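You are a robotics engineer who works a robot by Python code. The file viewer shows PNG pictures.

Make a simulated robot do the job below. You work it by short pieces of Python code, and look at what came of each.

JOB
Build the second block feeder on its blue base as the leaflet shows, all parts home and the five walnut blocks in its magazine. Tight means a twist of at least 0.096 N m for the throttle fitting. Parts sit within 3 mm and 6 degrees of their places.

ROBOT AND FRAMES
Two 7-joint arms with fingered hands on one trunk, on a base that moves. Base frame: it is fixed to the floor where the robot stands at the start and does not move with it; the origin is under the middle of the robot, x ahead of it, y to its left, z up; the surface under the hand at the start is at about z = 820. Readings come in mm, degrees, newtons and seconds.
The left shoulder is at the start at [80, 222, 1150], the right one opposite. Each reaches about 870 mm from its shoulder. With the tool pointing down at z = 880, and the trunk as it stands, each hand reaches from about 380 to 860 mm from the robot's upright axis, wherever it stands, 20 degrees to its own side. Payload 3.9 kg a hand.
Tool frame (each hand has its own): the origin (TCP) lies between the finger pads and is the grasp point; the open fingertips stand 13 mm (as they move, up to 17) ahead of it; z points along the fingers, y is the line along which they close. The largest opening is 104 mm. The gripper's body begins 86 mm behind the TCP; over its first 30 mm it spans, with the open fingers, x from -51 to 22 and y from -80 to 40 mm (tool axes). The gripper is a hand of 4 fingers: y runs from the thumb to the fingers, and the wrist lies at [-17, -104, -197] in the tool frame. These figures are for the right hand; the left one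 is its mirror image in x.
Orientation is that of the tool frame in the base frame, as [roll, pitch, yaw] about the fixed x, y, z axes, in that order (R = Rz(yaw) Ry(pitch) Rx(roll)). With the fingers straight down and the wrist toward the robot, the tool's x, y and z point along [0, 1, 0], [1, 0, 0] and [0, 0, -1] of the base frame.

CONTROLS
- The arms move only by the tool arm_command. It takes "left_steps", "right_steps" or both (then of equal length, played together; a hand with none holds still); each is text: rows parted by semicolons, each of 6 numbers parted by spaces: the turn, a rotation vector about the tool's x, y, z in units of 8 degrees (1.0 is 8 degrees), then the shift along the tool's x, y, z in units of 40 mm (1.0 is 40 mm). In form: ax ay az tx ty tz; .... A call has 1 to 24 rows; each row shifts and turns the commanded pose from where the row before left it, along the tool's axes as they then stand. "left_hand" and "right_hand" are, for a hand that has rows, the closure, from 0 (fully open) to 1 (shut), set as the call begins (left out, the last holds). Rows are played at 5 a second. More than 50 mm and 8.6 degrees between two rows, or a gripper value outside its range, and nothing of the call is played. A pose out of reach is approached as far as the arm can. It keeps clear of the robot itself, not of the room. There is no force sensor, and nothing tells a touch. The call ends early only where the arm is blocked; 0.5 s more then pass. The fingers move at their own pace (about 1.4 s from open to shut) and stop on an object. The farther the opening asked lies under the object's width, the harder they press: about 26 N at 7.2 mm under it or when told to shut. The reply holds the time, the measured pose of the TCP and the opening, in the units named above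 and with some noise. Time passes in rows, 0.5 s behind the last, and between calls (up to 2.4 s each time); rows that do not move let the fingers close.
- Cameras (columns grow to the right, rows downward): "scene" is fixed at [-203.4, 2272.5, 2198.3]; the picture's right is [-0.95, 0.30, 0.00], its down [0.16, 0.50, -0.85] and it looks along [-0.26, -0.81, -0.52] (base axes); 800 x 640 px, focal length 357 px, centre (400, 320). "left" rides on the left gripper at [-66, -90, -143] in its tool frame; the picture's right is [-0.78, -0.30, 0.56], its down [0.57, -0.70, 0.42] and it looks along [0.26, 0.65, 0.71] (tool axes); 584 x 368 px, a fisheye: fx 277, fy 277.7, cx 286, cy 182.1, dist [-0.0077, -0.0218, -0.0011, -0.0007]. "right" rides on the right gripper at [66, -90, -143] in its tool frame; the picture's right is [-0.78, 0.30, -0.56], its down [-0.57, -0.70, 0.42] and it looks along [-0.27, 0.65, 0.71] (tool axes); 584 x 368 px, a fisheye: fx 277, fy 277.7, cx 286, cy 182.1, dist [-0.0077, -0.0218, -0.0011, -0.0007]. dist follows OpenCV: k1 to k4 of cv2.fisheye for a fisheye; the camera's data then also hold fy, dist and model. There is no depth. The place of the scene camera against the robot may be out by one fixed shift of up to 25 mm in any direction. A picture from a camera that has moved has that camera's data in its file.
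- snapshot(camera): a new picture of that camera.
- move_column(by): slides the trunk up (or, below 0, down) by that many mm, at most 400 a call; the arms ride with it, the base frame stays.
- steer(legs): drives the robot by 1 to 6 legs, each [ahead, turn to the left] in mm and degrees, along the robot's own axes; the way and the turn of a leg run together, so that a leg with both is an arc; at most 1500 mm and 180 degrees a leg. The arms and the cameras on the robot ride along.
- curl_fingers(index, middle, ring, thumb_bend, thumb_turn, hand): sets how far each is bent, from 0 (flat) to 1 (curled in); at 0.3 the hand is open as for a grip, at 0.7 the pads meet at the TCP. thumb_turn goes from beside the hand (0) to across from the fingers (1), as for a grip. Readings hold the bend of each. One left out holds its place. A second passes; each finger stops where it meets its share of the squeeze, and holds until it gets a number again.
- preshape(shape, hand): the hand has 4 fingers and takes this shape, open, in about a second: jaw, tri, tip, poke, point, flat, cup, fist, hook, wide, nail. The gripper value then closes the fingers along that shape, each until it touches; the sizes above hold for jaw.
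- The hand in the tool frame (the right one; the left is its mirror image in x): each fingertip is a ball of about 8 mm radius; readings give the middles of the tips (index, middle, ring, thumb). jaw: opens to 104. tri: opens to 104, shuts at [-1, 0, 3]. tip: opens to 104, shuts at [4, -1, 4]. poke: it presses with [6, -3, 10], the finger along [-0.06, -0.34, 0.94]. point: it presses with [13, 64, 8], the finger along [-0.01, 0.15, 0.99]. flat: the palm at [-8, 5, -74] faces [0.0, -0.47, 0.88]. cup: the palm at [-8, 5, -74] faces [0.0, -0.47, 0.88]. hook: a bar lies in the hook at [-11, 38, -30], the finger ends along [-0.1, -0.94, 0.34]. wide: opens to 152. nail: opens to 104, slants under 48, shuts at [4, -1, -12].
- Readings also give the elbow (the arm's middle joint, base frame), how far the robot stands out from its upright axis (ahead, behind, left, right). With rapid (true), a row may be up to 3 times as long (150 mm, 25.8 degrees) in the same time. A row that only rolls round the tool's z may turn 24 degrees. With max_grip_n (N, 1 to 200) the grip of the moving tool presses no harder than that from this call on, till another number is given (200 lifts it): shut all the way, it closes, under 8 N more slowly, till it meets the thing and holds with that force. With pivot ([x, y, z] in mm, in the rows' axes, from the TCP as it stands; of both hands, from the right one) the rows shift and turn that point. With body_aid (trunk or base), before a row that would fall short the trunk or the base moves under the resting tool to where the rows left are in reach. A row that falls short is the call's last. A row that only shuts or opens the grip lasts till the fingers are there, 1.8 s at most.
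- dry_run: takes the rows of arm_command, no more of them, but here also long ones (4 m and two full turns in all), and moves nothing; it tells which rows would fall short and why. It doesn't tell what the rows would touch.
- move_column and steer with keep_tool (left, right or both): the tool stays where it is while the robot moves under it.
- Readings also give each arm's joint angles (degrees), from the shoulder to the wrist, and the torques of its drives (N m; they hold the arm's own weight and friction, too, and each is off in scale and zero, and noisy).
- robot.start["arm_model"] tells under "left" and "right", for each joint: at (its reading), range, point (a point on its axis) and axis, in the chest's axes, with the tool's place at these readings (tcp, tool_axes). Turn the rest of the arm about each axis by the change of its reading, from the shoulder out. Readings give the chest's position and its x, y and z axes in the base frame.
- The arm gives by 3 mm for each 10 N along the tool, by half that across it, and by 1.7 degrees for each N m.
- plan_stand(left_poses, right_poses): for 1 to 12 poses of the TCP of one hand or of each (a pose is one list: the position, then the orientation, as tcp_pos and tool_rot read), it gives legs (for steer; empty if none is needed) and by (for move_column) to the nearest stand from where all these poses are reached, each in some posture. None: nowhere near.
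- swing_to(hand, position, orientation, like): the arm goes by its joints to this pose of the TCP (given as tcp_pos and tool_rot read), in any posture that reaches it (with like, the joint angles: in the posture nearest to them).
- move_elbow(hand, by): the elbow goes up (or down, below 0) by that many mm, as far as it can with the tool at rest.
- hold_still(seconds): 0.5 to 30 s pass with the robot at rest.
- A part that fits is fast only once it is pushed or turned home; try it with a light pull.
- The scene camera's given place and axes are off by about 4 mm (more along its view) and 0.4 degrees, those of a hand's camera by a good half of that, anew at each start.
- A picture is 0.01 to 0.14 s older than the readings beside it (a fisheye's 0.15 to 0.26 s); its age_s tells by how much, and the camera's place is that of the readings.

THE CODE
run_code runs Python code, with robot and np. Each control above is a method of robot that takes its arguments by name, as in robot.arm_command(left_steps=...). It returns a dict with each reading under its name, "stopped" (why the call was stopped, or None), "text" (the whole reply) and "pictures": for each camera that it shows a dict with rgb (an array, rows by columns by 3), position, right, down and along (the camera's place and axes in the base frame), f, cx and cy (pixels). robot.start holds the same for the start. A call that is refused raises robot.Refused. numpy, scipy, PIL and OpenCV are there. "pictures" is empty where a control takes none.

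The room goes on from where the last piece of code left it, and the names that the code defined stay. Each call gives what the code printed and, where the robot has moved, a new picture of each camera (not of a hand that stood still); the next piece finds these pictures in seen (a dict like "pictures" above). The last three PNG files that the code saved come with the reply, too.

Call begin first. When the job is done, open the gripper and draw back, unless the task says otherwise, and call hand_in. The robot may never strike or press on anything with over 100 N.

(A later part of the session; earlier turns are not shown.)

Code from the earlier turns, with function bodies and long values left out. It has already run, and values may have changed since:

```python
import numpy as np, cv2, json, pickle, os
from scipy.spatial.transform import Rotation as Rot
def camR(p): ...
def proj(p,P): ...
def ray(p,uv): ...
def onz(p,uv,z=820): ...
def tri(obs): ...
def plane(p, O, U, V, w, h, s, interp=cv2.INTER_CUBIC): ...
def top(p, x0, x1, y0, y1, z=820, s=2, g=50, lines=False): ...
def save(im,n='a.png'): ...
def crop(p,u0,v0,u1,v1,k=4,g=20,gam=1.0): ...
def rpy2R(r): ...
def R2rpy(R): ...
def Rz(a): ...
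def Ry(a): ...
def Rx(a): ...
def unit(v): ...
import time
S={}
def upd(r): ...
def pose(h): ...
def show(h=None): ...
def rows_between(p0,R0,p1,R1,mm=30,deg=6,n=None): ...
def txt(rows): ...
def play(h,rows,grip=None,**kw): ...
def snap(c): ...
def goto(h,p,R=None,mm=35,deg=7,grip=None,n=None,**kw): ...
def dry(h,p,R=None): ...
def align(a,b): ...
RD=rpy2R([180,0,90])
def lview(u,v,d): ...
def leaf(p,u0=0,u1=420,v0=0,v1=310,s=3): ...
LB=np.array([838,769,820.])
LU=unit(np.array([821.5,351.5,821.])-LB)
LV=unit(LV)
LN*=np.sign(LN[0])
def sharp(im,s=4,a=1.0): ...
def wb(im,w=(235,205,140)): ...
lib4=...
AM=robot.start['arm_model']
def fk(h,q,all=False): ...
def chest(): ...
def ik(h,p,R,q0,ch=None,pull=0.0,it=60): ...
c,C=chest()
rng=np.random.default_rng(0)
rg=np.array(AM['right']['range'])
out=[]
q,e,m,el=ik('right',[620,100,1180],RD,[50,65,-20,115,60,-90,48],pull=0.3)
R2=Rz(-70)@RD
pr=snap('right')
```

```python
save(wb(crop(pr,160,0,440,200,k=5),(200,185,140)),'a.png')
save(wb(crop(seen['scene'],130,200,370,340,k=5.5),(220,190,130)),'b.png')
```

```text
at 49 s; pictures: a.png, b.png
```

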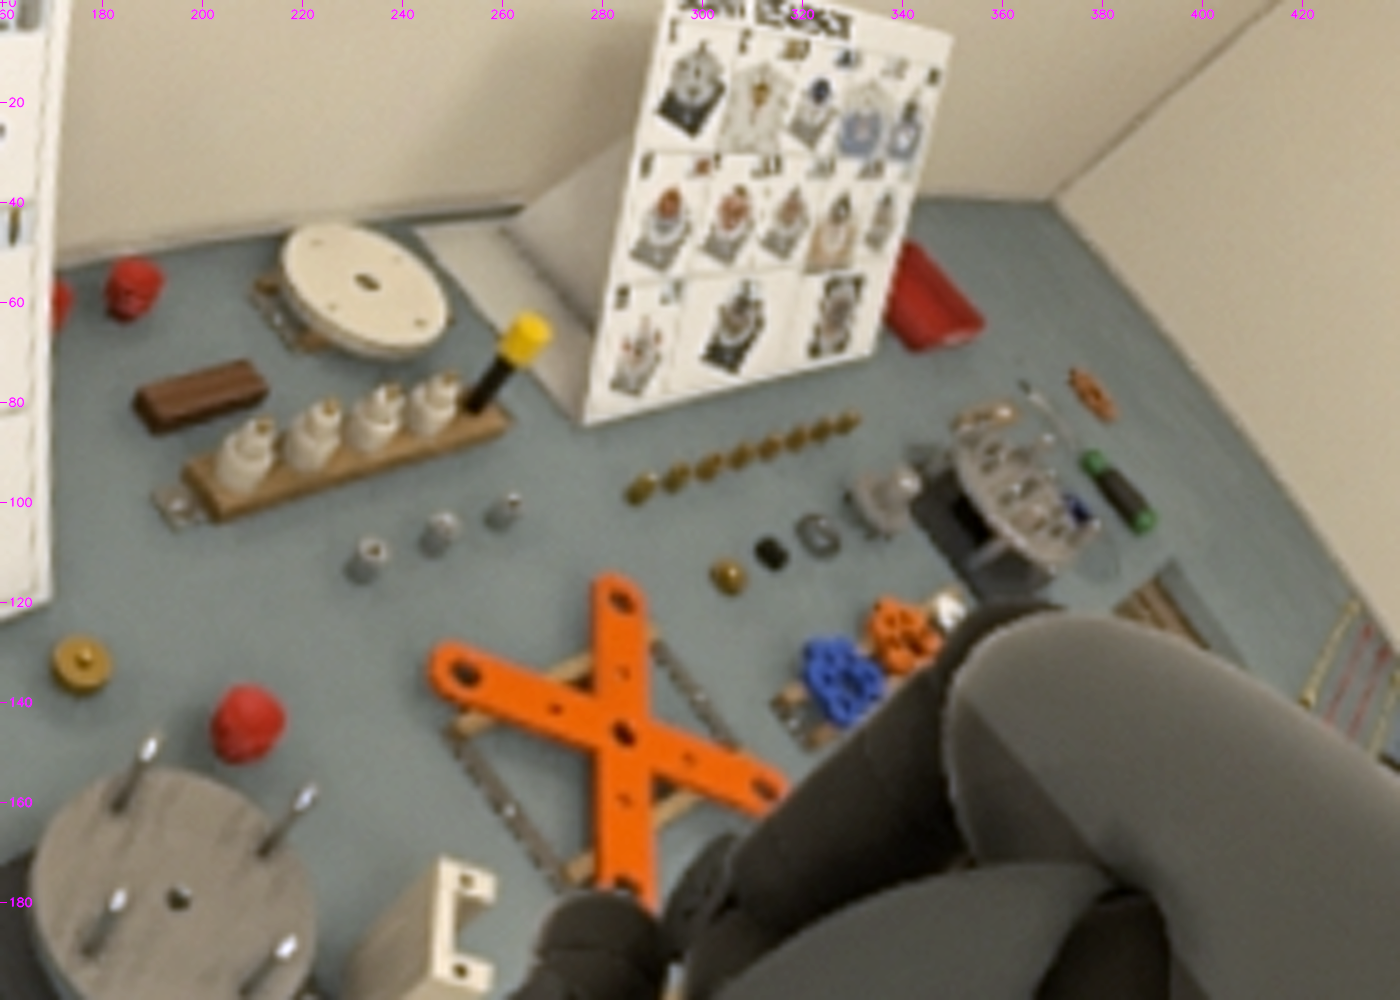

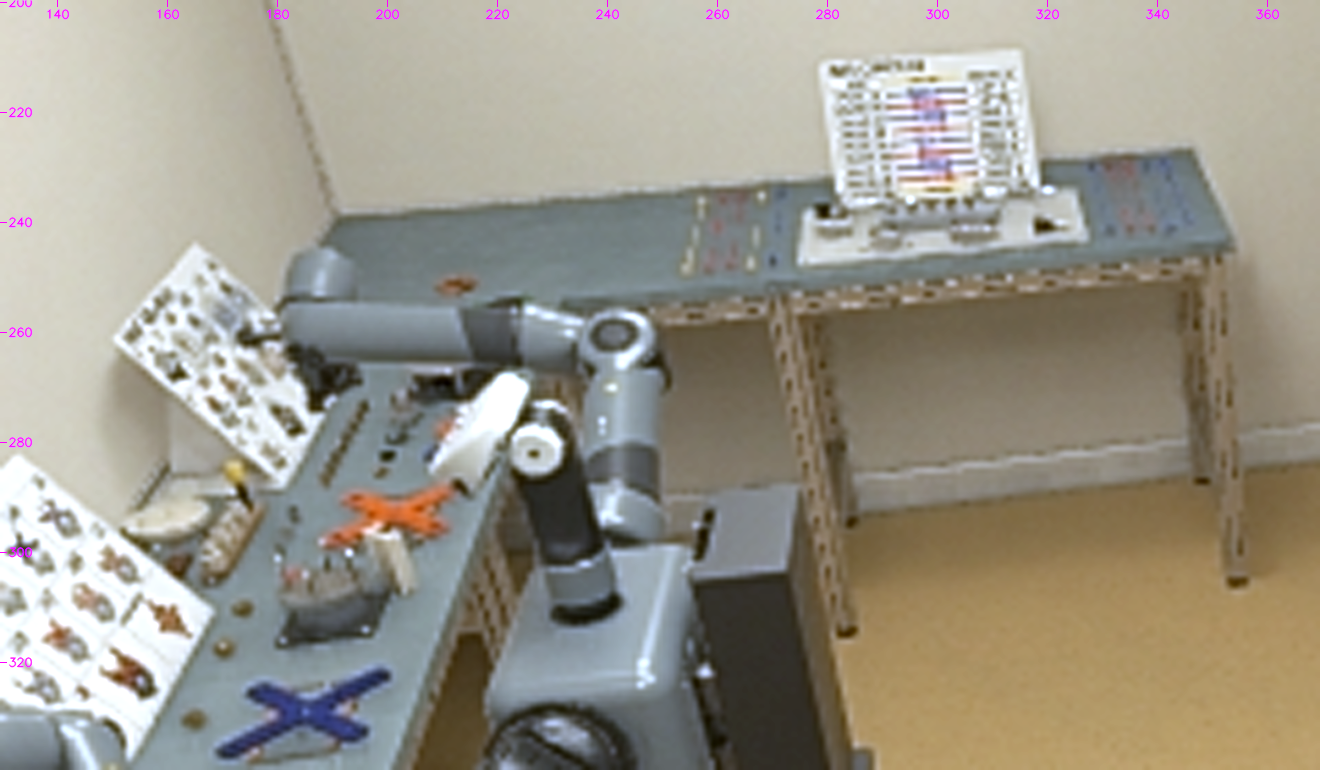

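```python
lib5 = r'''
def relcam(h,p):
    P,R=pose(h); return R.T@(np.array(p['position'])-P), R.T@camR(p)
def shot(h,n=1,wait=True):
    if wait: upd(robot.hold_still(seconds=0.5))
    ps=[snap(h) for i in range(n)]
    q=dict(ps[-1]); q['rgb']=np.mean([a['rgb'] for a in ps],0).round().astype(np.uint8)
    q['hand']=h; q['tcp'],q['R']=pose(h); q['q']=np.array(S[h+'_joint angles']); q['tips']=np.array(S[h+'_fingertips']); q['chest']=chest()
    return q
def ok(h,p,R=None):
    t=dry(h,p,R); 
    if not t.startswith('every row'): print('DRY:',t.split('\n')[0]); return False
    return True
'''
open('lib5.py','w').write(lib5); exec(lib5)
r=goto('right',[540,0,1180],Rz(-10)@RD)
for h in('left','right'):
    p=shot(h); print(relcam(h,p))
NOM={h:relcam(h,shot(h)) for h in('left','right')}
LC=LB+LU*205+LV*140
def calposes(h,N,seed):
    rng=np.random.default_rng(seed); out=[]; sg=1 if h=='left' else -1
    t0,Rc=NOM[h]; q0=S[h+'_joint angles']
    while len(out)<N:
        R=Rz(rng.uniform(-25,65)*sg)@Ry(rng.uniform(-45,10))@Rx(rng.uniform(-35,35))@RD
        d=R@Rc@unit([sg*rng.uniform(.25,.55),rng.uniform(-.3,.1),1])
        if d@LN<0.8: continue
        cam=LC-d*rng.uniform(270,330); p=cam-R@t0
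        B=p+np.array([[x*sg,y,z] for x in(-29,51) for y in(-52,42) for z in(-129,-10)])@R.T
        if ((LB-B)@LN).min()<50 or B[:,2].min()<930: continue
        q,e,m,el=ik(h,p,R,q0,pull=.3,it=40)
        if e<1 and m>15 and el[2]>1000: out.append((p,R))
    return out
cp=calposes('left',14,1)
for p,R in cp: print(p,R2rpy(RD.T@R))
```

```text
(array([ -67.5 ,  -91.35, -143.36]), array([[-0.78,  0.57,  0.27],
       [-0.29, -0.7 ,  0.65],
       [ 0.56,  0.42,  0.71]]))
(array([  64.95,  -88.5 , -143.82]), array([[-0.78, -0.57, -0.26],
       [ 0.3 , -0.7 ,  0.65],
       [-0.56,  0.43,  0.71]]))
[784.27 688.96 983.34] [  8.01 -24.69 -24.43]
[ 838.65  634.1  1070.19] [ 8.35  1.11 10.7 ]
[758.68 636.04 960.7 ] [ -1.84 -21.58 -35.82]
[ 863.13  685.49 1043.6 ] [-9.83 15.18 21.76]
[802.28 694.83 997.4 ] [-32.16  15.74   8.73]
[ 811.33  630.74 1063.3 ] [ -8.44  -3.05 -12.43]
[ 785.99  650.32 1054.88] [-27.89   4.75  -5.78]
[818.65 698.4  984.66] [-19.23 -19.06  24.56]
[ 843.73  599.5  1054.11] [-2.72  1.79 -1.64]
[813.69 710.62 964.83] [  1.77 -26.28  -2.35]
[ 859.96  698.49 1054.74] [ 1.28 -7.69  3.96]
[ 838.74  631.75 1041.86] [ -2.04 -17.4   -0.27]
[ 847.84  674.75 1071.72] [-15.49  -3.3    8.65]
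[ 830.02  699.06 1031.6 ] [-4.32 10.52 15.42]
at 53 s; pictures: scene, right
```

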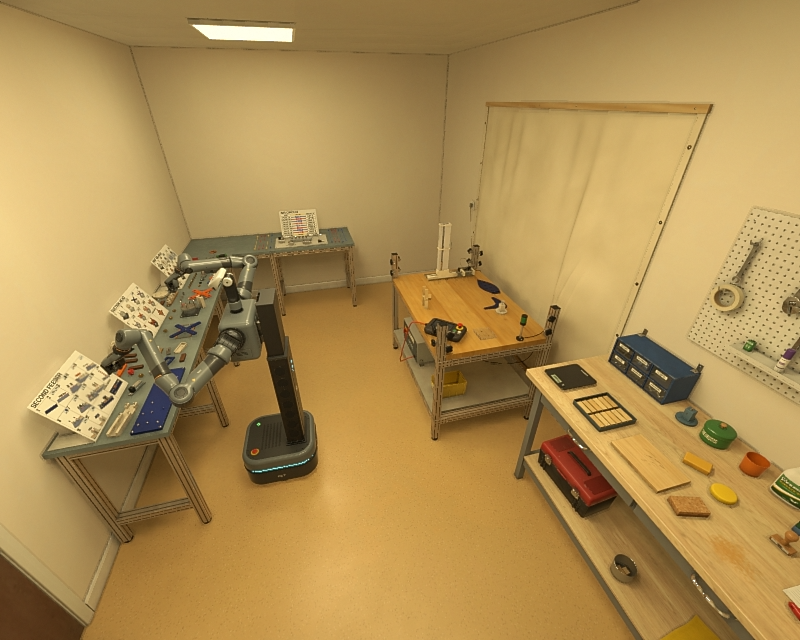

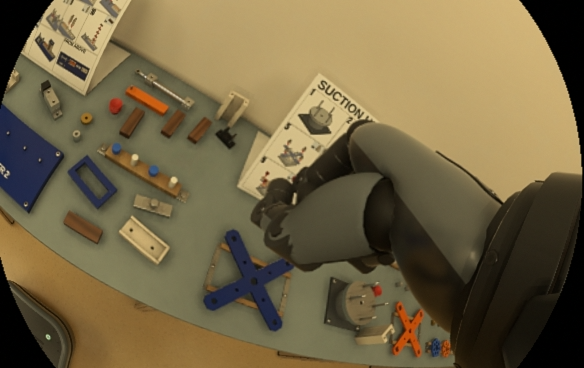

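```python
CL=[]
for p,R in cp:
    if not ok('left',p,R): continue
    r=goto('left',p,R); s=shot('left'); CL.append(s)
    t,Rc=relcam('left',s); c,C=chest(); Pf,Rf=fk('left',s['q'])
    print('cam',t,np.degrees(Rot.from_matrix(NOM['left'][1].T@Rc).as_rotvec()),'err',s['tcp']-p,'fk',C@Pf+c-s['tcp'],'chest',c)
r=goto('left',[680,700,1120],RD)
```

```text
cam [ -65.23  -91.22 -143.72] [ 0.17  0.04 -0.04] err [-1.47  0.14 -0.14] fk [-0.59  1.6  -0.68] chest [ 102.9  438.5 1147.5]
cam [ -65.53  -91.27 -141.71] [-0.02  0.26  0.07] err [0.75 0.5  1.31] fk [-1.06  0.42 -0.97] chest [ 103.3  438.1 1147.9]
cam [ -65.93  -91.44 -142.51] [-0.01  0.09  0.07] err [ 0.42 -0.34 -0.2 ] fk [-1.51 -0.57  1.17] chest [ 102.9  438.2 1147.8]
cam [ -65.19  -90.49 -142.97] [0.06 0.12 0.08] err [-0.43 -0.79 -1.3 ] fk [0.69 0.77 0.7 ] chest [ 103.4  438.  1146.2]
cam [ -65.61  -91.31 -142.48] [ 0.07 -0.07  0.07] err [-0.58 -0.53  1.  ] fk [ 0.37  0.12 -1.36] chest [ 103.5  437.9 1146.2]
cam [ -65.69  -90.65 -143.21] [0.08 0.16 0.04] err [0.07 0.96 0.1 ] fk [-0.38 -1.05 -0.96] chest [ 102.6  437.7 1146.2]
cam [ -64.91  -89.67 -142.79] [0.   0.15 0.16] err [-0.29 -0.42 -0.78] fk [0.89 1.1  0.72] chest [ 103.5  438.7 1147. ]
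cam [ -66.01  -91.95 -144.45] [0.01 0.19 0.09] err [ 0.55  0.1  -0.26] fk [-1.13  1.03 -0.77] chest [ 103.2  438.9 1145.9]
cam [ -66.33  -91.4  -141.45] [0.1  0.13 0.1 ] err [0.77 0.3  2.29] fk [-0.03 -0.88 -1.15] chest [ 103.6  438.  1146.4]
cam [ -63.02  -89.8  -142.48] [-0.06  0.19  0.02] err [ 0.21 -1.12  0.67] fk [ 0.79  1.41 -1.32] chest [ 104.4  438.5 1148.8]
cam [ -64.21  -90.75 -142.83] [ 0.17  0.18 -0.01] err [ 1.44  0.61 -1.44] fk [1.12 0.42 0.4 ] chest [ 104.4  438.2 1148.8]
cam [ -66.61  -91.64 -143.05] [0.06 0.14 0.03] err [-0.14  1.35 -0.96] fk [-0.68 -1.66  0.08] chest [ 103.4  436.7 1146.8]
cam [ -66.31  -89.86 -142.24] [-0.05  0.07  0.03] err [-1.84  0.25  1.08] fk [ 0.67 -1.49 -0.39] chest [ 103.5  436.8 1146.8]
cam [ -66.19  -91.   -143.18] [0.09 0.09 0.06] err [ 0.48 -0.06 -0.3 ] fk [-0.08 -1.79  0.63] chest [ 103.4  436.8 1146.8]
at 84 s; pictures: scene, left
```

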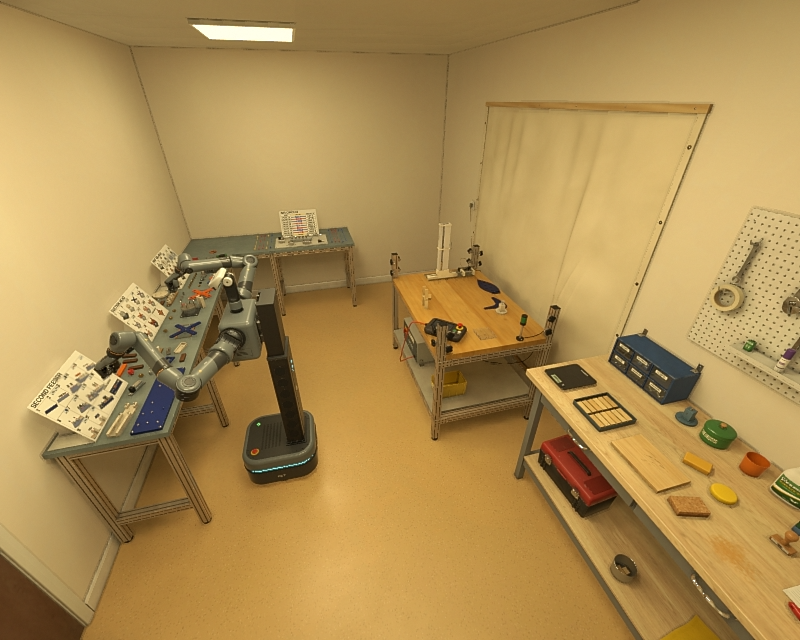

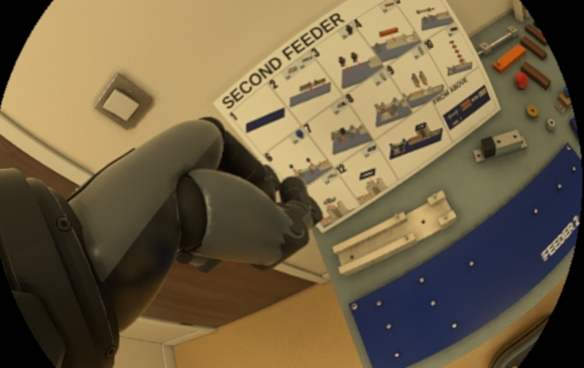

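```python
from scipy.optimize import least_squares
def handmask(views):
    A=np.array([v['rgb'].astype(float).mean(2) for v in views]); m=(A.max(0)<150)&(A.std(0)<22)
    return cv2.dilate(m.astype(np.uint8),np.ones((9,9)))
def gnorm(im):
    g=im.astype(np.float32).mean(2); b=cv2.GaussianBlur(g,(0,0),14); return np.clip(128+200*(g-b)/np.maximum(b,30),0,255).astype(np.uint8)
def track(views,ref,mask):
    s=2.5; g0=ref; pts=cv2.goodFeaturesToTrack(g0,260,0.03,22,blockSize=11,mask=refmask)
    obs=[]
    for i,v in enumerate(views):
        g=gnorm(leaf(v,0,420,0,305,s))
        p1,st,er=cv2.calcOpticalFlowPyrLK(g0,g,pts,None,winSize=(35,35),maxLevel=2)
        p0,st2,_=cv2.calcOpticalFlowPyrLK(g,g0,p1,None,winSize=(35,35),maxLevel=2)
        a=p1[:,0]; P=LB+LU*((a[:,:1]+.5)/s)+LV*(305-(a[:,1:]+.5)/s); uv=proj(v,P)
        good=(st[:,0]==1)&(np.linalg.norm(p0-pts,axis=2)[:,0]<0.4)&(np.linalg.norm(p1-pts,axis=2)[:,0]<25)&(uv[:,0]>10)&(uv[:,0]<574)&(uv[:,1]>10)&(uv[:,1]<358)&(np.hypot(uv[:,0]-286,uv[:,1]-182)<280)
        for j in np.where(good)[0]:
            if not mask[int(uv[j,1]),int(uv[j,0])]: obs.append((i,j,uv[j,0],uv[j,1]))
    return np.array(obs),np.c_[(pts[:,0,0]+.5)/s,305-(pts[:,0,1]+.5)/s]
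mL=handmask(CL)
ref=gnorm(leaf(CL[8],0,420,0,305,2.5)); refmask=np.zeros(ref.shape,np.uint8); refmask[20:-20,20:-20]=1
obsL,F0=track(CL,ref,cv2.dilate(mL,np.ones((13,13))))
print(len(F0),np.bincount(obsL[:,0].astype(int)))
def projc(q,p):
    r=np.hypot(q[...,0],q[...,1]); th=np.arctan2(r,q[...,2]); k=p['dist']
    s=th*(1+k[0]*th**2+k[1]*th**4+k[2]*th**6+k[3]*th**8)/np.maximum(r,1e-9)
    return np.stack([p['cx']+p['f']*q[...,0]*s,p['cy']+p['fy']*q[...,1]*s],-1)
from scipy.sparse import lil_matrix
def BA(views,obs,sp=1.0,sr=0.1):
    n=len(views); nf=len(F0); vi=obs[:,0].astype(int); fi=obs[:,1].astype(int)
    Pc=np.array([v['position'] for v in views]); Rc=np.array([camR(v) for v in views])
    def parts(x): return x[:6],x[6:9],x[9:9+6*n].reshape(n,6),x[9+6*n:].reshape(nf,2)
    def f(x):
        e,pl_,dv,F=parts(x); Fu=F0+F
        X=LB+Fu[:,:1]*LU+Fu[:,1:]*LV+(pl_[0]+pl_[1]*(Fu[:,:1]-200)/200+pl_[2]*(Fu[:,1:]-150)/150)*LN
        R=Rot.from_rotvec(np.radians(dv[:,3:])).as_matrix()@Rc@Rot.from_rotvec(np.radians(e[3:])).as_matrix()
        P=Pc+Rc@e[:3]+dv[:,:3]
        q=np.einsum('ni,nij->nj',X[fi]-P[vi],R[vi])
        return np.r_[((projc(q,views[0])-obs[:,2:])/0.15).ravel(),(dv/np.r_[[sp]*3,[sr]*3]).ravel(),F.ravel()/30,e/np.r_[3,3,3,.4,.4,.4]]
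    N=9+6*n+2*nf; M=2*len(obs); J=lil_matrix((M+6*n+2*nf+6,N))
    for k in range(len(obs)):
        J[2*k:2*k+2,:9]=1; J[2*k:2*k+2,9+6*vi[k]:15+6*vi[k]]=1; J[2*k:2*k+2,9+6*n+2*fi[k]:11+6*n+2*fi[k]]=1
    for k in range(6*n+2*nf): J[M+k,9+k]=1
    for k in range(6): J[M+6*n+2*nf+k,k]=1
    from scipy.optimize._numdiff import approx_derivative, group_columns
    J=J.tocsr(); grp=group_columns(J); x=np.zeros(N)
    for it in range(8):
        r=f(x); w=np.ones(len(r)); 
        if it>1: w[:M]=1/np.sqrt(1+(r[:M]/1.5)**2)
        Jn=approx_derivative(f,x,method='2-point',abs_step=1e-4,sparsity=(J,grp)).toarray()*w[:,None]
        H=Jn.T@Jn; x=x-np.linalg.solve(H,Jn.T@(r*w))
    print('median px',np.median(np.abs(f(x)[:M]))*.15,'sd ext',np.sqrt(np.diag(np.linalg.inv(H))[:6]))
    return parts(x)
e,pl_,dv,F=BA(CL,obsL); print(e,pl_); print(dv); print(dv.std(0))
```

```text
259 [155 185 131 170 162 182 189 171 193 144 193 180 197 149]
median px 0.031859796859308176 sd ext [0.9  0.74 1.47 0.08 0.08 0.09]
[-0.   -0.39  0.49 -0.1  -0.09 -0.03] [-2.03 -0.48 -0.13]
[[ 0.36  0.51 -0.28  0.05  0.13  0.02]
 [-0.18  0.58  0.27 -0.02 -0.02  0.01]
 [-0.35  1.03 -0.43 -0.06  0.01  0.06]
 [ 0.02  0.09  0.06  0.04  0.04 -0.03]
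 [ 0.01  0.23 -0.07  0.02 -0.01 -0.04]
 [ 0.5  -0.43 -0.99 -0.03  0.    0.  ]
 [-0.5  -0.62  0.15  0.01 -0.07  0.02]
 [ 0.39 -0.2  -0.33 -0.01 -0.07 -0.04]
 [ 0.46 -0.93  0.28  0.02  0.01  0.02]
 [-1.17 -0.81  0.56 -0.02 -0.01  0.04]
 [-0.03 -0.54  0.51  0.04  0.07  0.02]
 [ 0.66  0.55 -0.28 -0.01 -0.01 -0.03]
 [-0.44  0.37  0.27  0.02 -0.07 -0.07]
 [ 0.03  0.17 -0.13 -0.03  0.01  0.02]]
[0.47 0.57 0.4  0.03 0.05 0.04]
at 84 s; pictures: none, as the robot has not moved
```

```python
def truecam(views,e,dv):
    Pc=np.array([v['position'] for v in views]); Rc=np.array([camR(v) for v in views])
    return Pc+Rc@e[:3]+dv[:,:3], Rot.from_rotvec(np.radians(dv[:,3:])).as_matrix()@Rc@Rot.from_rotvec(np.radians(e[3:])).as_matrix()
def cmp(h,views,e,dv):
    P,R=truecam(views,e,dv); c0=np.mean([v['chest'][0] for v in views],0); C0=views[0]['chest'][1]
    for name in('tcp','fk','fkfix'):
        T=[];W=[]
        for i,v in enumerate(views):
            if name=='tcp': p,Rt=v['tcp'],v['R']
            else:
                c,C=v['chest'] if name=='fk' else (c0,C0); Pf,Rf=fk(h,v['q']); p,Rt=C@Pf+c,C@Rf
            T.append(Rt.T@(P[i]-p)); W.append(np.degrees(Rot.from_matrix(NOM[h][1].T@Rt.T@R[i]).as_rotvec()))
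        print(name,np.mean(T,0),np.std(T,0),np.mean(W,0),np.std(W,0))
cmp('left',CL,e,dv); eL,dvL=e,dv
r=goto('left',[560,860,1150],RD)
r=goto('right',[680,330,1120],RD)
cpr=calposes('right',16,2)
CR=[]
for p,R in cpr:
    if not ok('right',p,R): continue
    r=goto('right',p,R); s=shot('right'); CR.append(s)
r=goto('right',[680,300,1120],RD); show()
mR=handmask(CR); obsR,F0=track(CR,ref,cv2.dilate(mR,np.ones((13,13)))); print(np.bincount(obsR[:,0].astype(int)))
eR,plR,dvR,FR=BA(CR,obsR,0.5,0.05); print(eR,plR,dvR.std(0)); cmp('right',CR,eR,dvR)
```

```text
tcp [ -65.57  -90.29 -142.6 ] [0.79 0.46 0.62] [-0.05  0.03  0.02] [0.05 0.08 0.05]
fk [ -65.62  -90.14 -142.85] [0.83 0.63 0.71] [-0.07  0.04  0.03] [0.06 0.04 0.05]
fkfix [ -65.7   -90.19 -143.  ] [0.46 0.31 0.94] [-0.07  0.03  0.03] [0.06 0.04 0.05]
left [562.3, 861.8, 1152.8] [-179.8, 0.0, 90.0] w 0.0 q [-2.8, 74.4, 46.1, 124.0, 81.0, -102.1, 25.0] elb [227.3, 939.2, 1090.3]
right [680.8, 300.3, 1119.9] [179.9, -0.1, 90.3] w 0.0 q [80.3, 62.4, -54.0, 116.3, 68.8, -87.4, 65.1] elb [380.6, 11.1, 1203.1]
base [101.0, 441.0, -4.4] chest [102.6, 437.7, 1148.5] t 125.9
[128 145 147 145 134 158 144 143 136  99 131 132 147 128 136 151]
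median px 0.03322167155501177 sd ext [0.47 0.39 0.9  0.04 0.04 0.03]
[ 0.81 -0.35  1.18  0.1   0.14 -0.01] [-2.17 -0.54  0.01] [0.51 0.41 0.57 0.04 0.05 0.04]
tcp [  65.35  -89.27 -142.66] [0.68 0.41 0.6 ] [ 0.06  0.17 -0.07] [0.06 0.07 0.07]
fk [  65.08  -89.13 -142.4 ] [0.78 0.65 0.56] [ 0.07  0.18 -0.09] [0.04 0.05 0.05]
fkfix [  65.11  -89.44 -142.29] [0.77 1.56 2.71] [ 0.06  0.18 -0.09] [0.04 0.05 0.05]
at 126 s; pictures: scene, right, left
```

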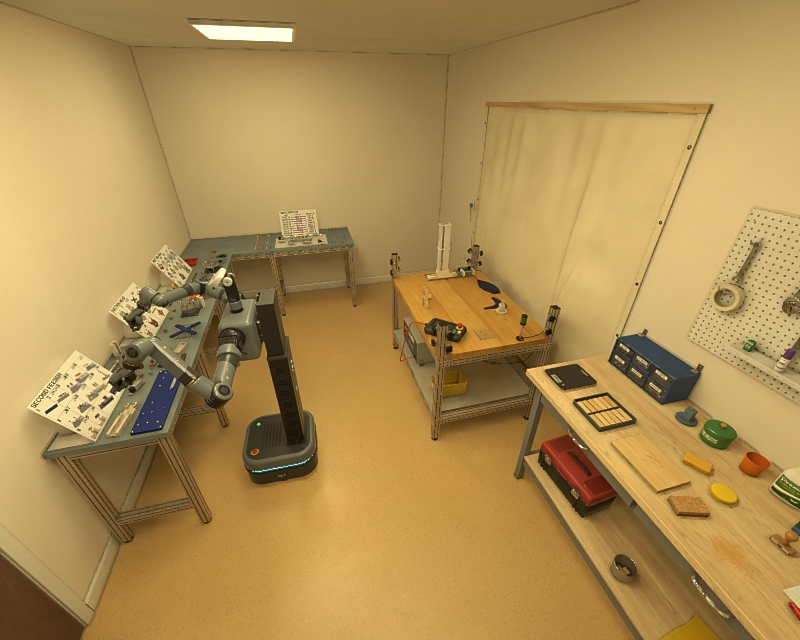

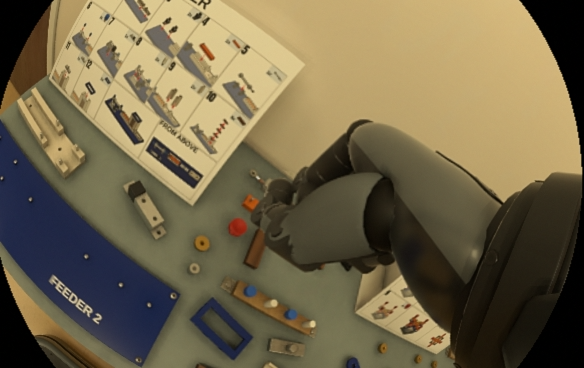

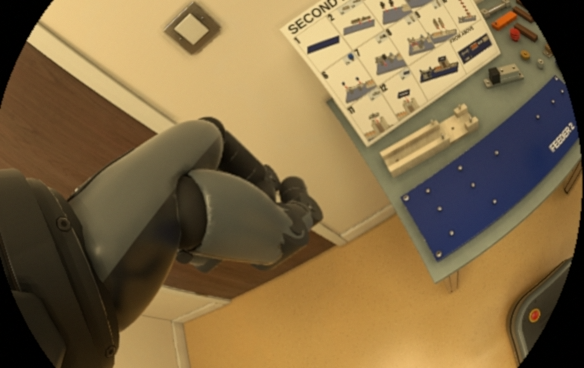

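```python
print('L-R leaflet offset',np.median(F-FR,0),np.std(F-FR,0),pl_,plR)
MOUNT={'left':(np.array([-65.6,-90.2,-142.75]),NOM['left'][1]@Rot.from_rotvec(np.radians([-.06,.035,.025])).as_matrix()),
       'right':(np.array([65.25,-89.2,-142.55]),NOM['right'][1]@Rot.from_rotvec(np.radians([.06,.175,-.08])).as_matrix())}
EXT={'left':eL,'right':eR}
lib6 = r'''
def setcam(q,P,R):
    q['position']=np.array(P); q['right'],q['down'],q['along']=R[:,0].copy(),R[:,1].copy(),R[:,2].copy()
def fuse(q):
    h=q['hand']; t,Rm=MOUNT[h]; e=EXT[h]; Rc=camR(q)
    P1=np.array(q['position'])+Rc@e[:3]; R1=Rc@Rot.from_rotvec(np.radians(e[3:])).as_matrix()
    c,C=q['chest']; Pf,Rf=fk(h,q['q']); u,s,vt=np.linalg.svd(C@Rf); Rf=u@vt
    Ra=Rot.from_matrix([R1@Rm.T,q['R'],Rf]).mean(weights=[1.5,1,1.2]).as_matrix()
    Pa=(1.2*(P1-Ra@t)+q['tcp']+0.8*(C@Pf+c))/3
    q['tcp'],q['R']=Pa,Ra; setcam(q,Pa+Ra@t,Ra@Rm); return q
def pic(h,n=1,wait=True): return fuse(shot(h,n,wait))
def toolof(q):
    t,Rm=MOUNT[q['hand']]; R=camR(q)@Rm.T; return q['position']-R@t,R
def fpose(h):
    c,C=chest(); Pf,Rf=fk(h,S[h+'_joint angles']); u,s,vt=np.linalg.svd(C@Rf); p,R=pose(h)
    return 0.55*p+0.45*(C@Pf+c),Rot.from_matrix([R,u@vt]).mean().as_matrix()
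def goto(h,p,R=None,mm=35,deg=7,grip=None,n=None,**kw):
    p0,R0=fpose(h)
    if R is None: R=R0
    return play(h,rows_between(p0,R0,p,R,mm,deg,n),grip,**kw)
def grip(h,g,**kw): return play(h,[[0]*6],g,**kw)
def sharp(im,s=4,a=1.0):
    f=im.astype(np.float32); b=cv2.GaussianBlur(f,(0,0),s); return np.clip(f+a*(f-b),0,255).astype(np.uint8)
def wb(im,w=(205,185,140),gam=0.85): return (255*np.clip(im*(235/np.array(w))/255,0,1)**gam).astype(np.uint8)
def virt(p,T,span,px=600,up=(0,0,1)):
    # a pinhole picture from the same place, aimed at T, span mm wide there
    a=unit(np.asarray(T,float)-p['position']); up=np.array(up,float)
    if abs(a@up)>0.93: up=np.array([1.,0,0])
    r=unit(np.cross(a,up)); d=np.cross(a,r); f=px*np.linalg.norm(np.asarray(T)-p['position'])/span
    v=dict(position=p['position'],right=r,down=d,along=a,f=f,cx=(px-1)/2,cy=(px-1)/2)
    u,w=np.meshgrid(np.arange(px),np.arange(px))
    D=a+((u-v['cx'])/f)[...,None]*r+((w-v['cy'])/f)[...,None]*d
    uv=proj(p,p['position']+D*100).astype(np.float32); v['rgb']=cv2.remap(p['rgb'],uv[...,0],uv[...,1],cv2.INTER_CUBIC); return v
def tile(ims,c=3):
    H=max(i.shape[0] for i in ims);W=max(i.shape[1] for i in ims); c=min(c,len(ims)); R_=-(-len(ims)//c)
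    o=np.zeros((H*R_,W*c,3),np.uint8)
    for k,i in enumerate(ims): o[k//c*H:k//c*H+i.shape[0],k%c*W:k%c*W+i.shape[1]]=i
    return o
'''
open('lib6.py','w').write(lib6); exec(lib6)
pickle.dump(dict(MOUNT=MOUNT,EXT=EXT,NOM=NOM,LB=LB,LU=LU,LV=LV,LN=LN,ref=ref,F0=F0,F=F,FR=FR,pl=pl_),open('cal.pkl','wb'))
r=goto('right',[680,330,1060],RD)
r=goto('left',[640,690,1060],Rz(-35)@Rx(-20)@RD)
ims=[]; TIPS={}
for sh in('jaw','tri','tip','nail'):
    upd(robot.preshape(shape=sh,hand='right'))
    for g in(0,0.3,0.5,0.7,0.85,1.0):
        grip('right',g); upd(robot.hold_still(seconds=0.5))
        TIPS[sh,g]=(S['right_grip_width'],np.array(S['right_fingertips']),S['right_bend']); print(sh,g,S['right_grip_width'],S['right_fingertips'],S['right_bend'])
        if g in(0.3,0.7):
            q=pic('left',wait=False); ims.append(wb(virt(q,pose('right')[0]+[-10,0,55],220,340)['rgb'],gam=0.6))
    grip('right',0.3)
save(tile(ims[0::2]+ims[1::2],4))
```

```text
L-R leaflet offset [-0.16 -0.27] [0.95 0.79] [-2.03 -0.48 -0.13] [-2.17 -0.54  0.01]
jaw 0 101.5 [[12.0, 57.8, 3.0], [-10.8, 60.0, 4.0], [-34.5, 58.8, 0.6], [-0.2, -59.9, 0.3]] [0.31, 0.3, 0.3, 0.3, 0.98]
jaw 0.3 69.8 [[10.8, 43.0, 4.3], [-10.7, 43.2, 3.7], [-32.7, 44.9, 0.5], [0.8, -44.5, 3.3]] [0.43, 0.42, 0.42, 0.43, 0.99]
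jaw 0.5 51.8 [[9.8, 33.3, 3.6], [-11.0, 33.9, 3.5], [-32.6, 34.4, 1.3], [0.0, -33.0, 3.2]] [0.5, 0.5, 0.5, 0.5, 1.0]
jaw 0.7 32.3 [[9.0, 22.4, 4.1], [-10.2, 23.2, 4.0], [-30.5, 23.5, 1.1], [-0.4, -23.5, 2.5]] [0.58, 0.58, 0.58, 0.58, 1.0]
jaw 0.85 14.5 [[8.2, 16.7, 3.7], [-10.9, 15.6, 4.1], [-31.7, 15.8, 1.7], [-0.7, -15.7, 3.3]] [0.64, 0.64, 0.63, 0.65, 1.0]
jaw 1.0 0.0 [[6.5, 4.8, 3.1], [-11.1, 3.1, 3.3], [-30.5, 4.2, -0.5], [-0.6, -0.8, 1.0]] [0.71, 0.71, 0.71, 0.72, 1.0]
tri 0 93.3 [[11.4, 58.6, 2.9], [-10.6, 60.2, 4.4], [-30.6, -6.7, -53.4], [-0.5, -60.0, 0.9]] [0.31, 0.3, 0.95, 0.36, 0.98]
tri 0.3 72.2 [[10.4, 44.8, 3.9], [-10.3, 43.4, 3.9], [-30.6, -6.7, -53.4], [0.1, -44.9, 3.4]] [0.42, 0.42, 0.95, 0.43, 0.99]
tri 0.5 51.4 [[10.4, 34.1, 3.9], [-10.6, 34.3, 4.1], [-30.6, -6.7, -53.4], [-0.5, -33.4, 3.1]] [0.5, 0.5, 0.95, 0.51, 1.0]
tri 0.7 30.7 [[9.3, 23.0, 4.2], [-11.0, 23.1, 4.1], [-30.6, -6.7, -53.4], [0.0, -24.0, 3.0]] [0.58, 0.58, 0.95, 0.59, 1.0]
tri 0.85 15.9 [[8.4, 15.1, 4.6], [-11.0, 16.5, 4.1], [-30.6, -6.7, -53.4], [-0.3, -16.8, 2.7]] [0.64, 0.64, 0.95, 0.64, 1.0]
tri 1.0 0.2 [[6.8, 3.9, 3.8], [-11.1, 0.7, 1.6], [-30.1, -7.2, -61.5], [-0.7, -2.2, 0.9]] [0.71, 0.72, 1.0, 0.73, 1.0]
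tip 0 103.4 [[11.9, 57.6, 3.3], [-11.2, -3.8, -45.9], [-30.2, -6.7, -54.4], [0.0, -59.8, 0.7]] [0.31, 0.93, 0.95, 0.3, 0.98]
tip 0.3 74.9 [[11.4, 43.4, 5.0], [-11.2, -3.8, -45.9], [-30.2, -6.7, -54.4], [-0.1, -45.3, 2.9]] [0.42, 0.93, 0.95, 0.42, 0.99]
tip 0.5 50.0 [[9.8, 33.6, 4.1], [-11.1, -2.9, -45.8], [-30.0, -6.9, -54.2], [0.4, -34.9, 3.5]] [0.51, 0.93, 0.95, 0.52, 1.0]
tip 0.7 30.7 [[9.1, 22.2, 4.2], [-11.4, -4.4, -44.6], [-30.0, -6.9, -54.2], [0.4, -24.3, 3.1]] [0.59, 0.93, 0.95, 0.6, 1.0]
tip 0.85 16.7 [[7.5, 14.8, 4.0], [-11.4, -4.5, -46.6], [-30.0, -6.9, -54.2], [-0.3, -16.0, 2.0]] [0.64, 0.93, 0.95, 0.63, 1.0]
tip 1.0 0.0 [[5.5, -5.7, -0.1], [-10.8, -2.8, -52.2], [-29.9, -5.8, -59.9], [-5.2, 3.6, -0.2]] [0.74, 0.97, 0.99, 0.7, 1.0]
nail 0 98.5 [[11.7, 58.3, 2.9], [-11.4, -4.4, -46.1], [-29.9, -6.7, -54.2], [-0.8, -60.3, 1.3]] [0.32, 0.93, 0.95, 0.3, 0.98]
nail 0.3 71.8 [[11.2, 42.3, 4.3], [-11.4, -2.7, -45.9], [-29.9, -6.7, -54.2], [0.4, -44.8, 2.4]] [0.43, 0.93, 0.95, 0.42, 0.99]
nail 0.5 51.7 [[9.9, 33.1, -8.9], [-10.6, -3.9, -46.2], [-29.9, -6.7, -54.2], [1.7, -34.3, -9.9]] [0.57, 0.93, 0.95, 0.4, 1.0]
nail 0.7 30.6 [[9.0, 21.8, -9.9], [-11.4, -3.7, -45.3], [-29.9, -6.7, -54.2], [0.4, -24.5, -13.1]] [0.7, 0.93, 0.95, 0.5, 1.0]
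nail 0.85 15.1 [[8.2, 14.0, -11.5], [-11.6, -3.9, -45.5], [-29.9, -6.7, -54.2], [0.7, -16.5, -13.0]] [0.73, 0.93, 0.95, 0.5, 1.0]
nail 1.0 0.0 [[6.5, 1.0, -14.2], [-11.0, -3.5, -51.7], [-30.5, -7.1, -59.4], [-2.2, -5.4, -14.5]] [0.78, 0.97, 0.99, 0.56, 1.0]
at 177 s; pictures: scene, right, left, a.png
```

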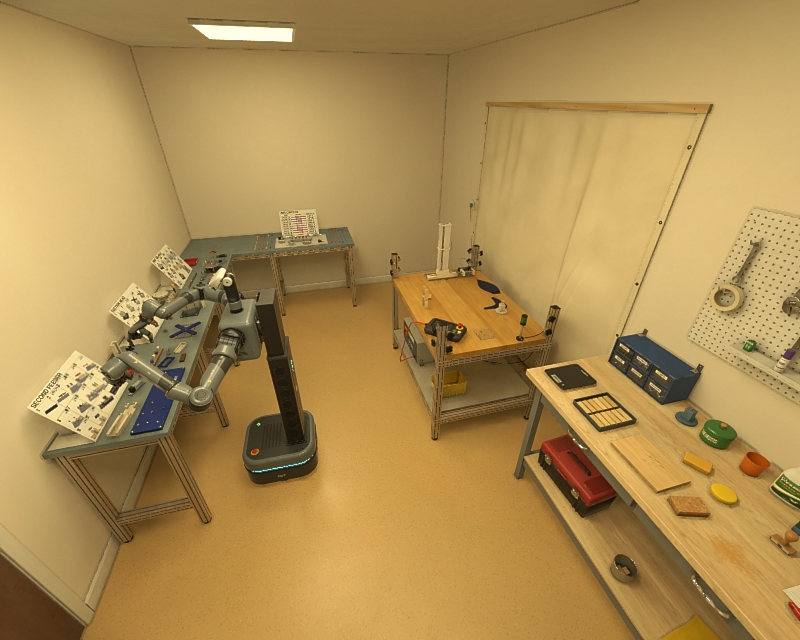

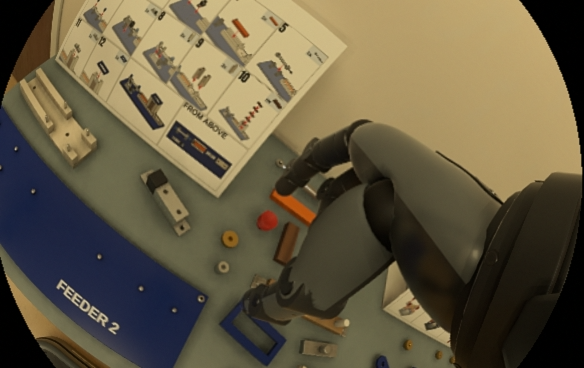

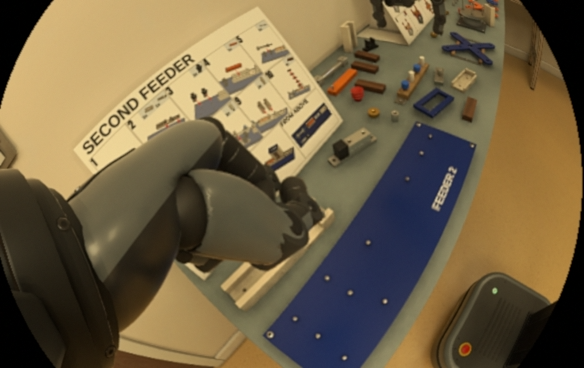

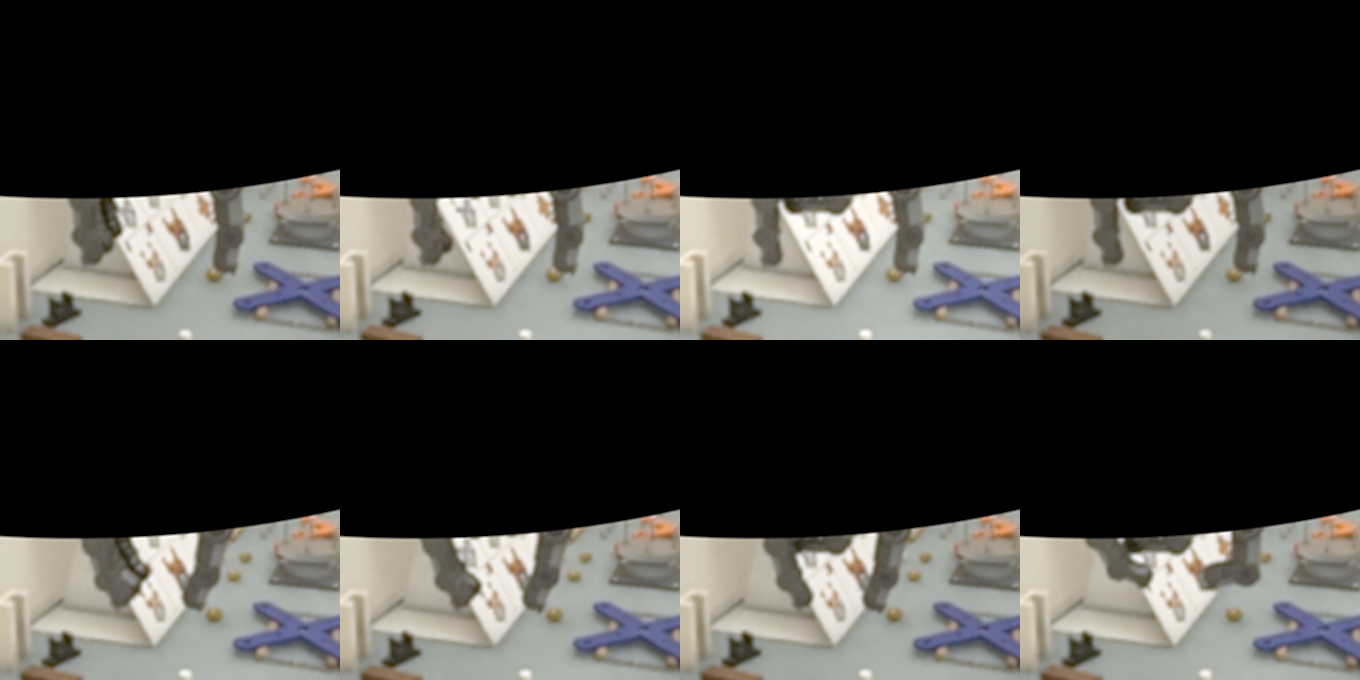

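```python
lib7 = r'''
# obstacles: name -> (centre, axes, half sizes)
def obb(c,half,yaw=0,R=None): return (np.array(c,float),Rz(yaw) if R is None else R,np.array(half,float))
OBS={}
OBS['table']=obb([760,-300,800],[262,1120,20],-2.3)
OBS['wall']=obb([1012+50,0,1200],[50,3000,1200],-2.3)
def leafobs(n,lb):
    OBS[n]=(lb+LU*209+LV*152+LN*8,np.array([LU,LV,LN]).T,np.array([212,155,12.]))
leafobs('leaf1',LB); leafobs('leaf2',np.array([803,-62,820.])); leafobs('leaf3',np.array([770,-885,820.]))
def sdf(B,skip=()):
    best=1e9;who=None
    for n,(c,R,hf) in OBS.items():
        if n in skip: continue
        q=np.abs((B[:,:3]-c)@R)-hf; d=np.linalg.norm(np.maximum(q,0),axis=1)+np.minimum(q.max(1),0)-B[:,3]
        if d.min()<best: best=d.min();who=n
    return best,who
def seg(a,b,r0,r1,n=6): 
    t=np.linspace(0,1,n)[:,None]; return np.c_[np.array(a)*(1-t)+np.array(b)*t,r0*(1-t)+r1*t]
def handballs(h,shape='fist',w=60):
    B=[seg([66,-90,-143],[40,-95,-175],24,26,3),seg([-12,-15,-100],[-17,-104,-197],42,48,6),seg([10,-40,-90],[5,-50,-60],22,18,3)]
    if shape=='fist':
        B+=[seg([x,30,-70],[x,28,-45],13,13,3) for x in(12,-11,-35)]+[seg([5,-45,-55],[18,-5,-20],14,11,4)]
    else:
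        a=w/2+8
        xs={'jaw':(10,-11,-33),'tri':(10,-11),'wide':(10,-11,-33)}.get(shape,(10,))
        for x in(10,-11,-33):
            if x in xs: B+=[seg([x,a,4],[x,a*0.75+24,-20],8,11,4),seg([x,a*0.75+24,-20],[x,a*.45+30,-45],11,11,3),seg([x,a*.45+30,-45],[x,20,-80],11,12,4)]
            else: B+=[seg([x,35,-45],[x,-5,-48],11,9,4),seg([x,35,-45],[x,20,-80],11,12,3)]
        B+=[seg([0,-a,3],[0,-a*.8-18,-22],8,11,4),seg([0,-a*.8-18,-22],[5,-50,-60],11,16,4)]
    B=np.vstack(B)
    if h=='left': B[:,0]*=-1
    return B
def worldballs(h,p,R,shape='fist',w=60,el=None):
    B=handballs(h,shape,w).copy(); B[:,:3]=B[:,:3]@R.T+p
    if el is not None:
        wr=p+R@np.array([-17 if h=='right' else 17,-104,-197]); B=np.vstack([B,seg(wr,el,50,60,8)])
    return B
def otherballs(h):
    o='left' if h=='right' else 'right'; p,R=pose(o)
    return worldballs(o,p,R,S[o+'_shape'],S[o+'_grip_width'],np.array(S[o+'_elbow']))
def bdist(A,B): return float((np.linalg.norm(A[:,None,:3]-B[None,:,:3],axis=2)-A[:,None,3]-B[None,:,3]).min())
def pathclear(h,p,R,shape=None,w=None,skip=(),n=10,start=None):
    p0,R0=start or pose(h); shape=shape or S[h+'_shape']; w=S[h+'_grip_width'] if w is None else w
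    rv=Rot.from_matrix(R0.T@R).as_rotvec(); best=(1e9,None); OB=otherballs(h); q=S[h+'_joint angles']
    for t in np.linspace(0,1,n+1)[1:]:
        pp=p0+(np.asarray(p)-p0)*t; RR=R0@Rot.from_rotvec(rv*t).as_matrix(); q,e,m,el=ik(h,pp,RR,q,it=10)
        B=worldballs(h,pp,RR,shape,w,el); best=min(best,sdf(B,skip),(bdist(B,OB),'arm'),key=lambda a:a[0])
    return round(float(best[0]),1),best[1]
def move(h,p,R=None,margin=8,skip=(),**kw):
    if R is None: R=pose(h)[1]
    c=pathclear(h,p,R,skip=skip)
    if c[0]<margin: raise Exception('clearance %s'%(c,))
    if not ok(h,p,R): raise Exception('out of reach')
    return goto(h,p,R,**kw)
def lookpose(h,T,dist,az,el,minc=25,pix=None,shape=None,verbose=False):
    # the camera stands at azimuth az (deg, seen from T; 180 = on the robot's side) and elevation el
    sg=1 if h=='left' else -1; t,Rm=MOUNT[h]; T=np.asarray(T,float); shape=shape or S[h+'_shape']
    d=-np.array([np.cos(np.radians(el))*np.cos(np.radians(az)),np.cos(np.radians(el))*np.sin(np.radians(az)),np.sin(np.radians(el))])
    cam=T-d*dist; best=None; OB=otherballs(h); p0,R0=pose(h)
    for px in ([pix] if pix else [(.45,-.15),(.6,.15),(.3,-.35),(.35,.3)]):
        dt=Rm@unit([sg*px[0],px[1],1]); Ra=align(RD@dt,d)@RD
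        for roll in range(-90,91,15):
            R=Rot.from_rotvec(d*np.radians(roll)).as_matrix()@Ra; p=cam-R@t
            if sdf(worldballs(h,p,R,shape,S[h+'_grip_width']))[0]<minc: continue
            q,e,m,elb=ik(h,p,R,S[h+'_joint angles'],pull=.3,it=22)
            if e>1 or m<8: continue
            B=worldballs(h,p,R,shape,S[h+'_grip_width'],elb); c=min(sdf(B)[0],bdist(B,OB)-15)
            if c<minc: continue
            sc_=min(m,25)+min(c,50)*.3-0.12*np.degrees(Rot.from_matrix(R0.T@R).magnitude())-0.1*np.abs(q-S[h+'_joint angles']).max()
            if best is None or sc_>best[0]: best=(sc_,p,R,m,c)
    return None if best is None else best[1:3]
def via(h,p,R,margin=15,**kw):
    if pathclear(h,p,R)[0]>=margin and ok(h,p,R): return goto(h,p,R,**kw)
    p0,R0=pose(h)
    for up in(40,80,140):
        z=max(p0[2],p[2])+up; a=np.array([p0[0]-up/4,p0[1],z]); b=np.array([p[0]-up/4,p[1],z])
        if pathclear(h,a,R0)[0]>=min(margin,sdf(worldballs(h,p0,R0,S[h+'_shape'],S[h+'_grip_width']))[0]) and pathclear(h,b,R,start=(a,R0))[0]>=margin and pathclear(h,p,R,start=(b,R))[0]>=margin:
            rows=rows_between(p0,R0,a,R0,45,8)+rows_between(a,R0,b,R,60,12)+rows_between(b,R,p,R,45,8)
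            if len(rows)<=24 and robot.dry_run(**{h+'_steps':txt(rows)})['text'].startswith('every row'):
                goto(h,a,R0,**kw); goto(h,b,R,**kw); return goto(h,p,R,**kw)
    return None
def look(h,T,dist,az,el,n=2,**kw):
    b=lookpose(h,T,dist,az,el,**kw)
    if b is None: print('no pose for',T,dist,az,el); return None
    if via(h,*b) is None: print('no way to',T,dist,az,el); return None
    return pic(h,n)
'''
open('lib7.py','w').write(lib7); exec(lib7)
OBS['base']=obb([618,543,835],[70,247,15],-2.5)
OBS['track']=obb([762,663,845],[32,108,25],-5)
OBS['valve']=obb([768,415,845],[16,55,25],-24)
OBS['clutter']=obb([765,170,845],[215,160,25],-2.3)
OBS['rack']=obb([727,137,855],[18,95,35],-2.3)
OBS['post1']=obb([968,22,882],[18,32,62],-5)
upd(robot.preshape(shape='fist',hand='right')); move('right',[600,150,1120],RD)
V1=[]
for T,d,az,el in [([640,690,835],210,180,55),([640,690,835],210,120,40),([640,690,835],230,180,88),([762,663,840],220,180,80),([762,640,840],220,170,40),([762,663,840],230,100,40)]:
    t=time.time(); v=look('left',T,d,az,el)
    if v: V1.append(v); print(v['tcp'],R2rpy(RD.T@v['R']),time.time()-t)
save(tile([wb(virt(v,[635,700,835],150,450)['rgb']) for v in V1[:3]]+[wb(virt(v,[762,663,840],240,450)['rgb']) for v in V1[3:]]))
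```

```text
[663.05 686.74 899.41] [-6.32 16.38 44.71] 4.716106653213501
[702.32 735.82 907.77] [-32.04   9.01  60.01] 6.04205846786499
[727.88 692.44 910.93] [17.38  7.08 60.81] 10.339470148086548
[792.33 743.03 909.73] [25.72 13.75 30.45] 6.436737298965454
[767.25 700.79 929.53] [-6.66 43.65 41.65] 5.066660165786743
[837.42 712.16 913.09] [-14.84  26.25  91.05] 5.709728956222534
at 196 s; pictures: scene, right, left, a.png
```

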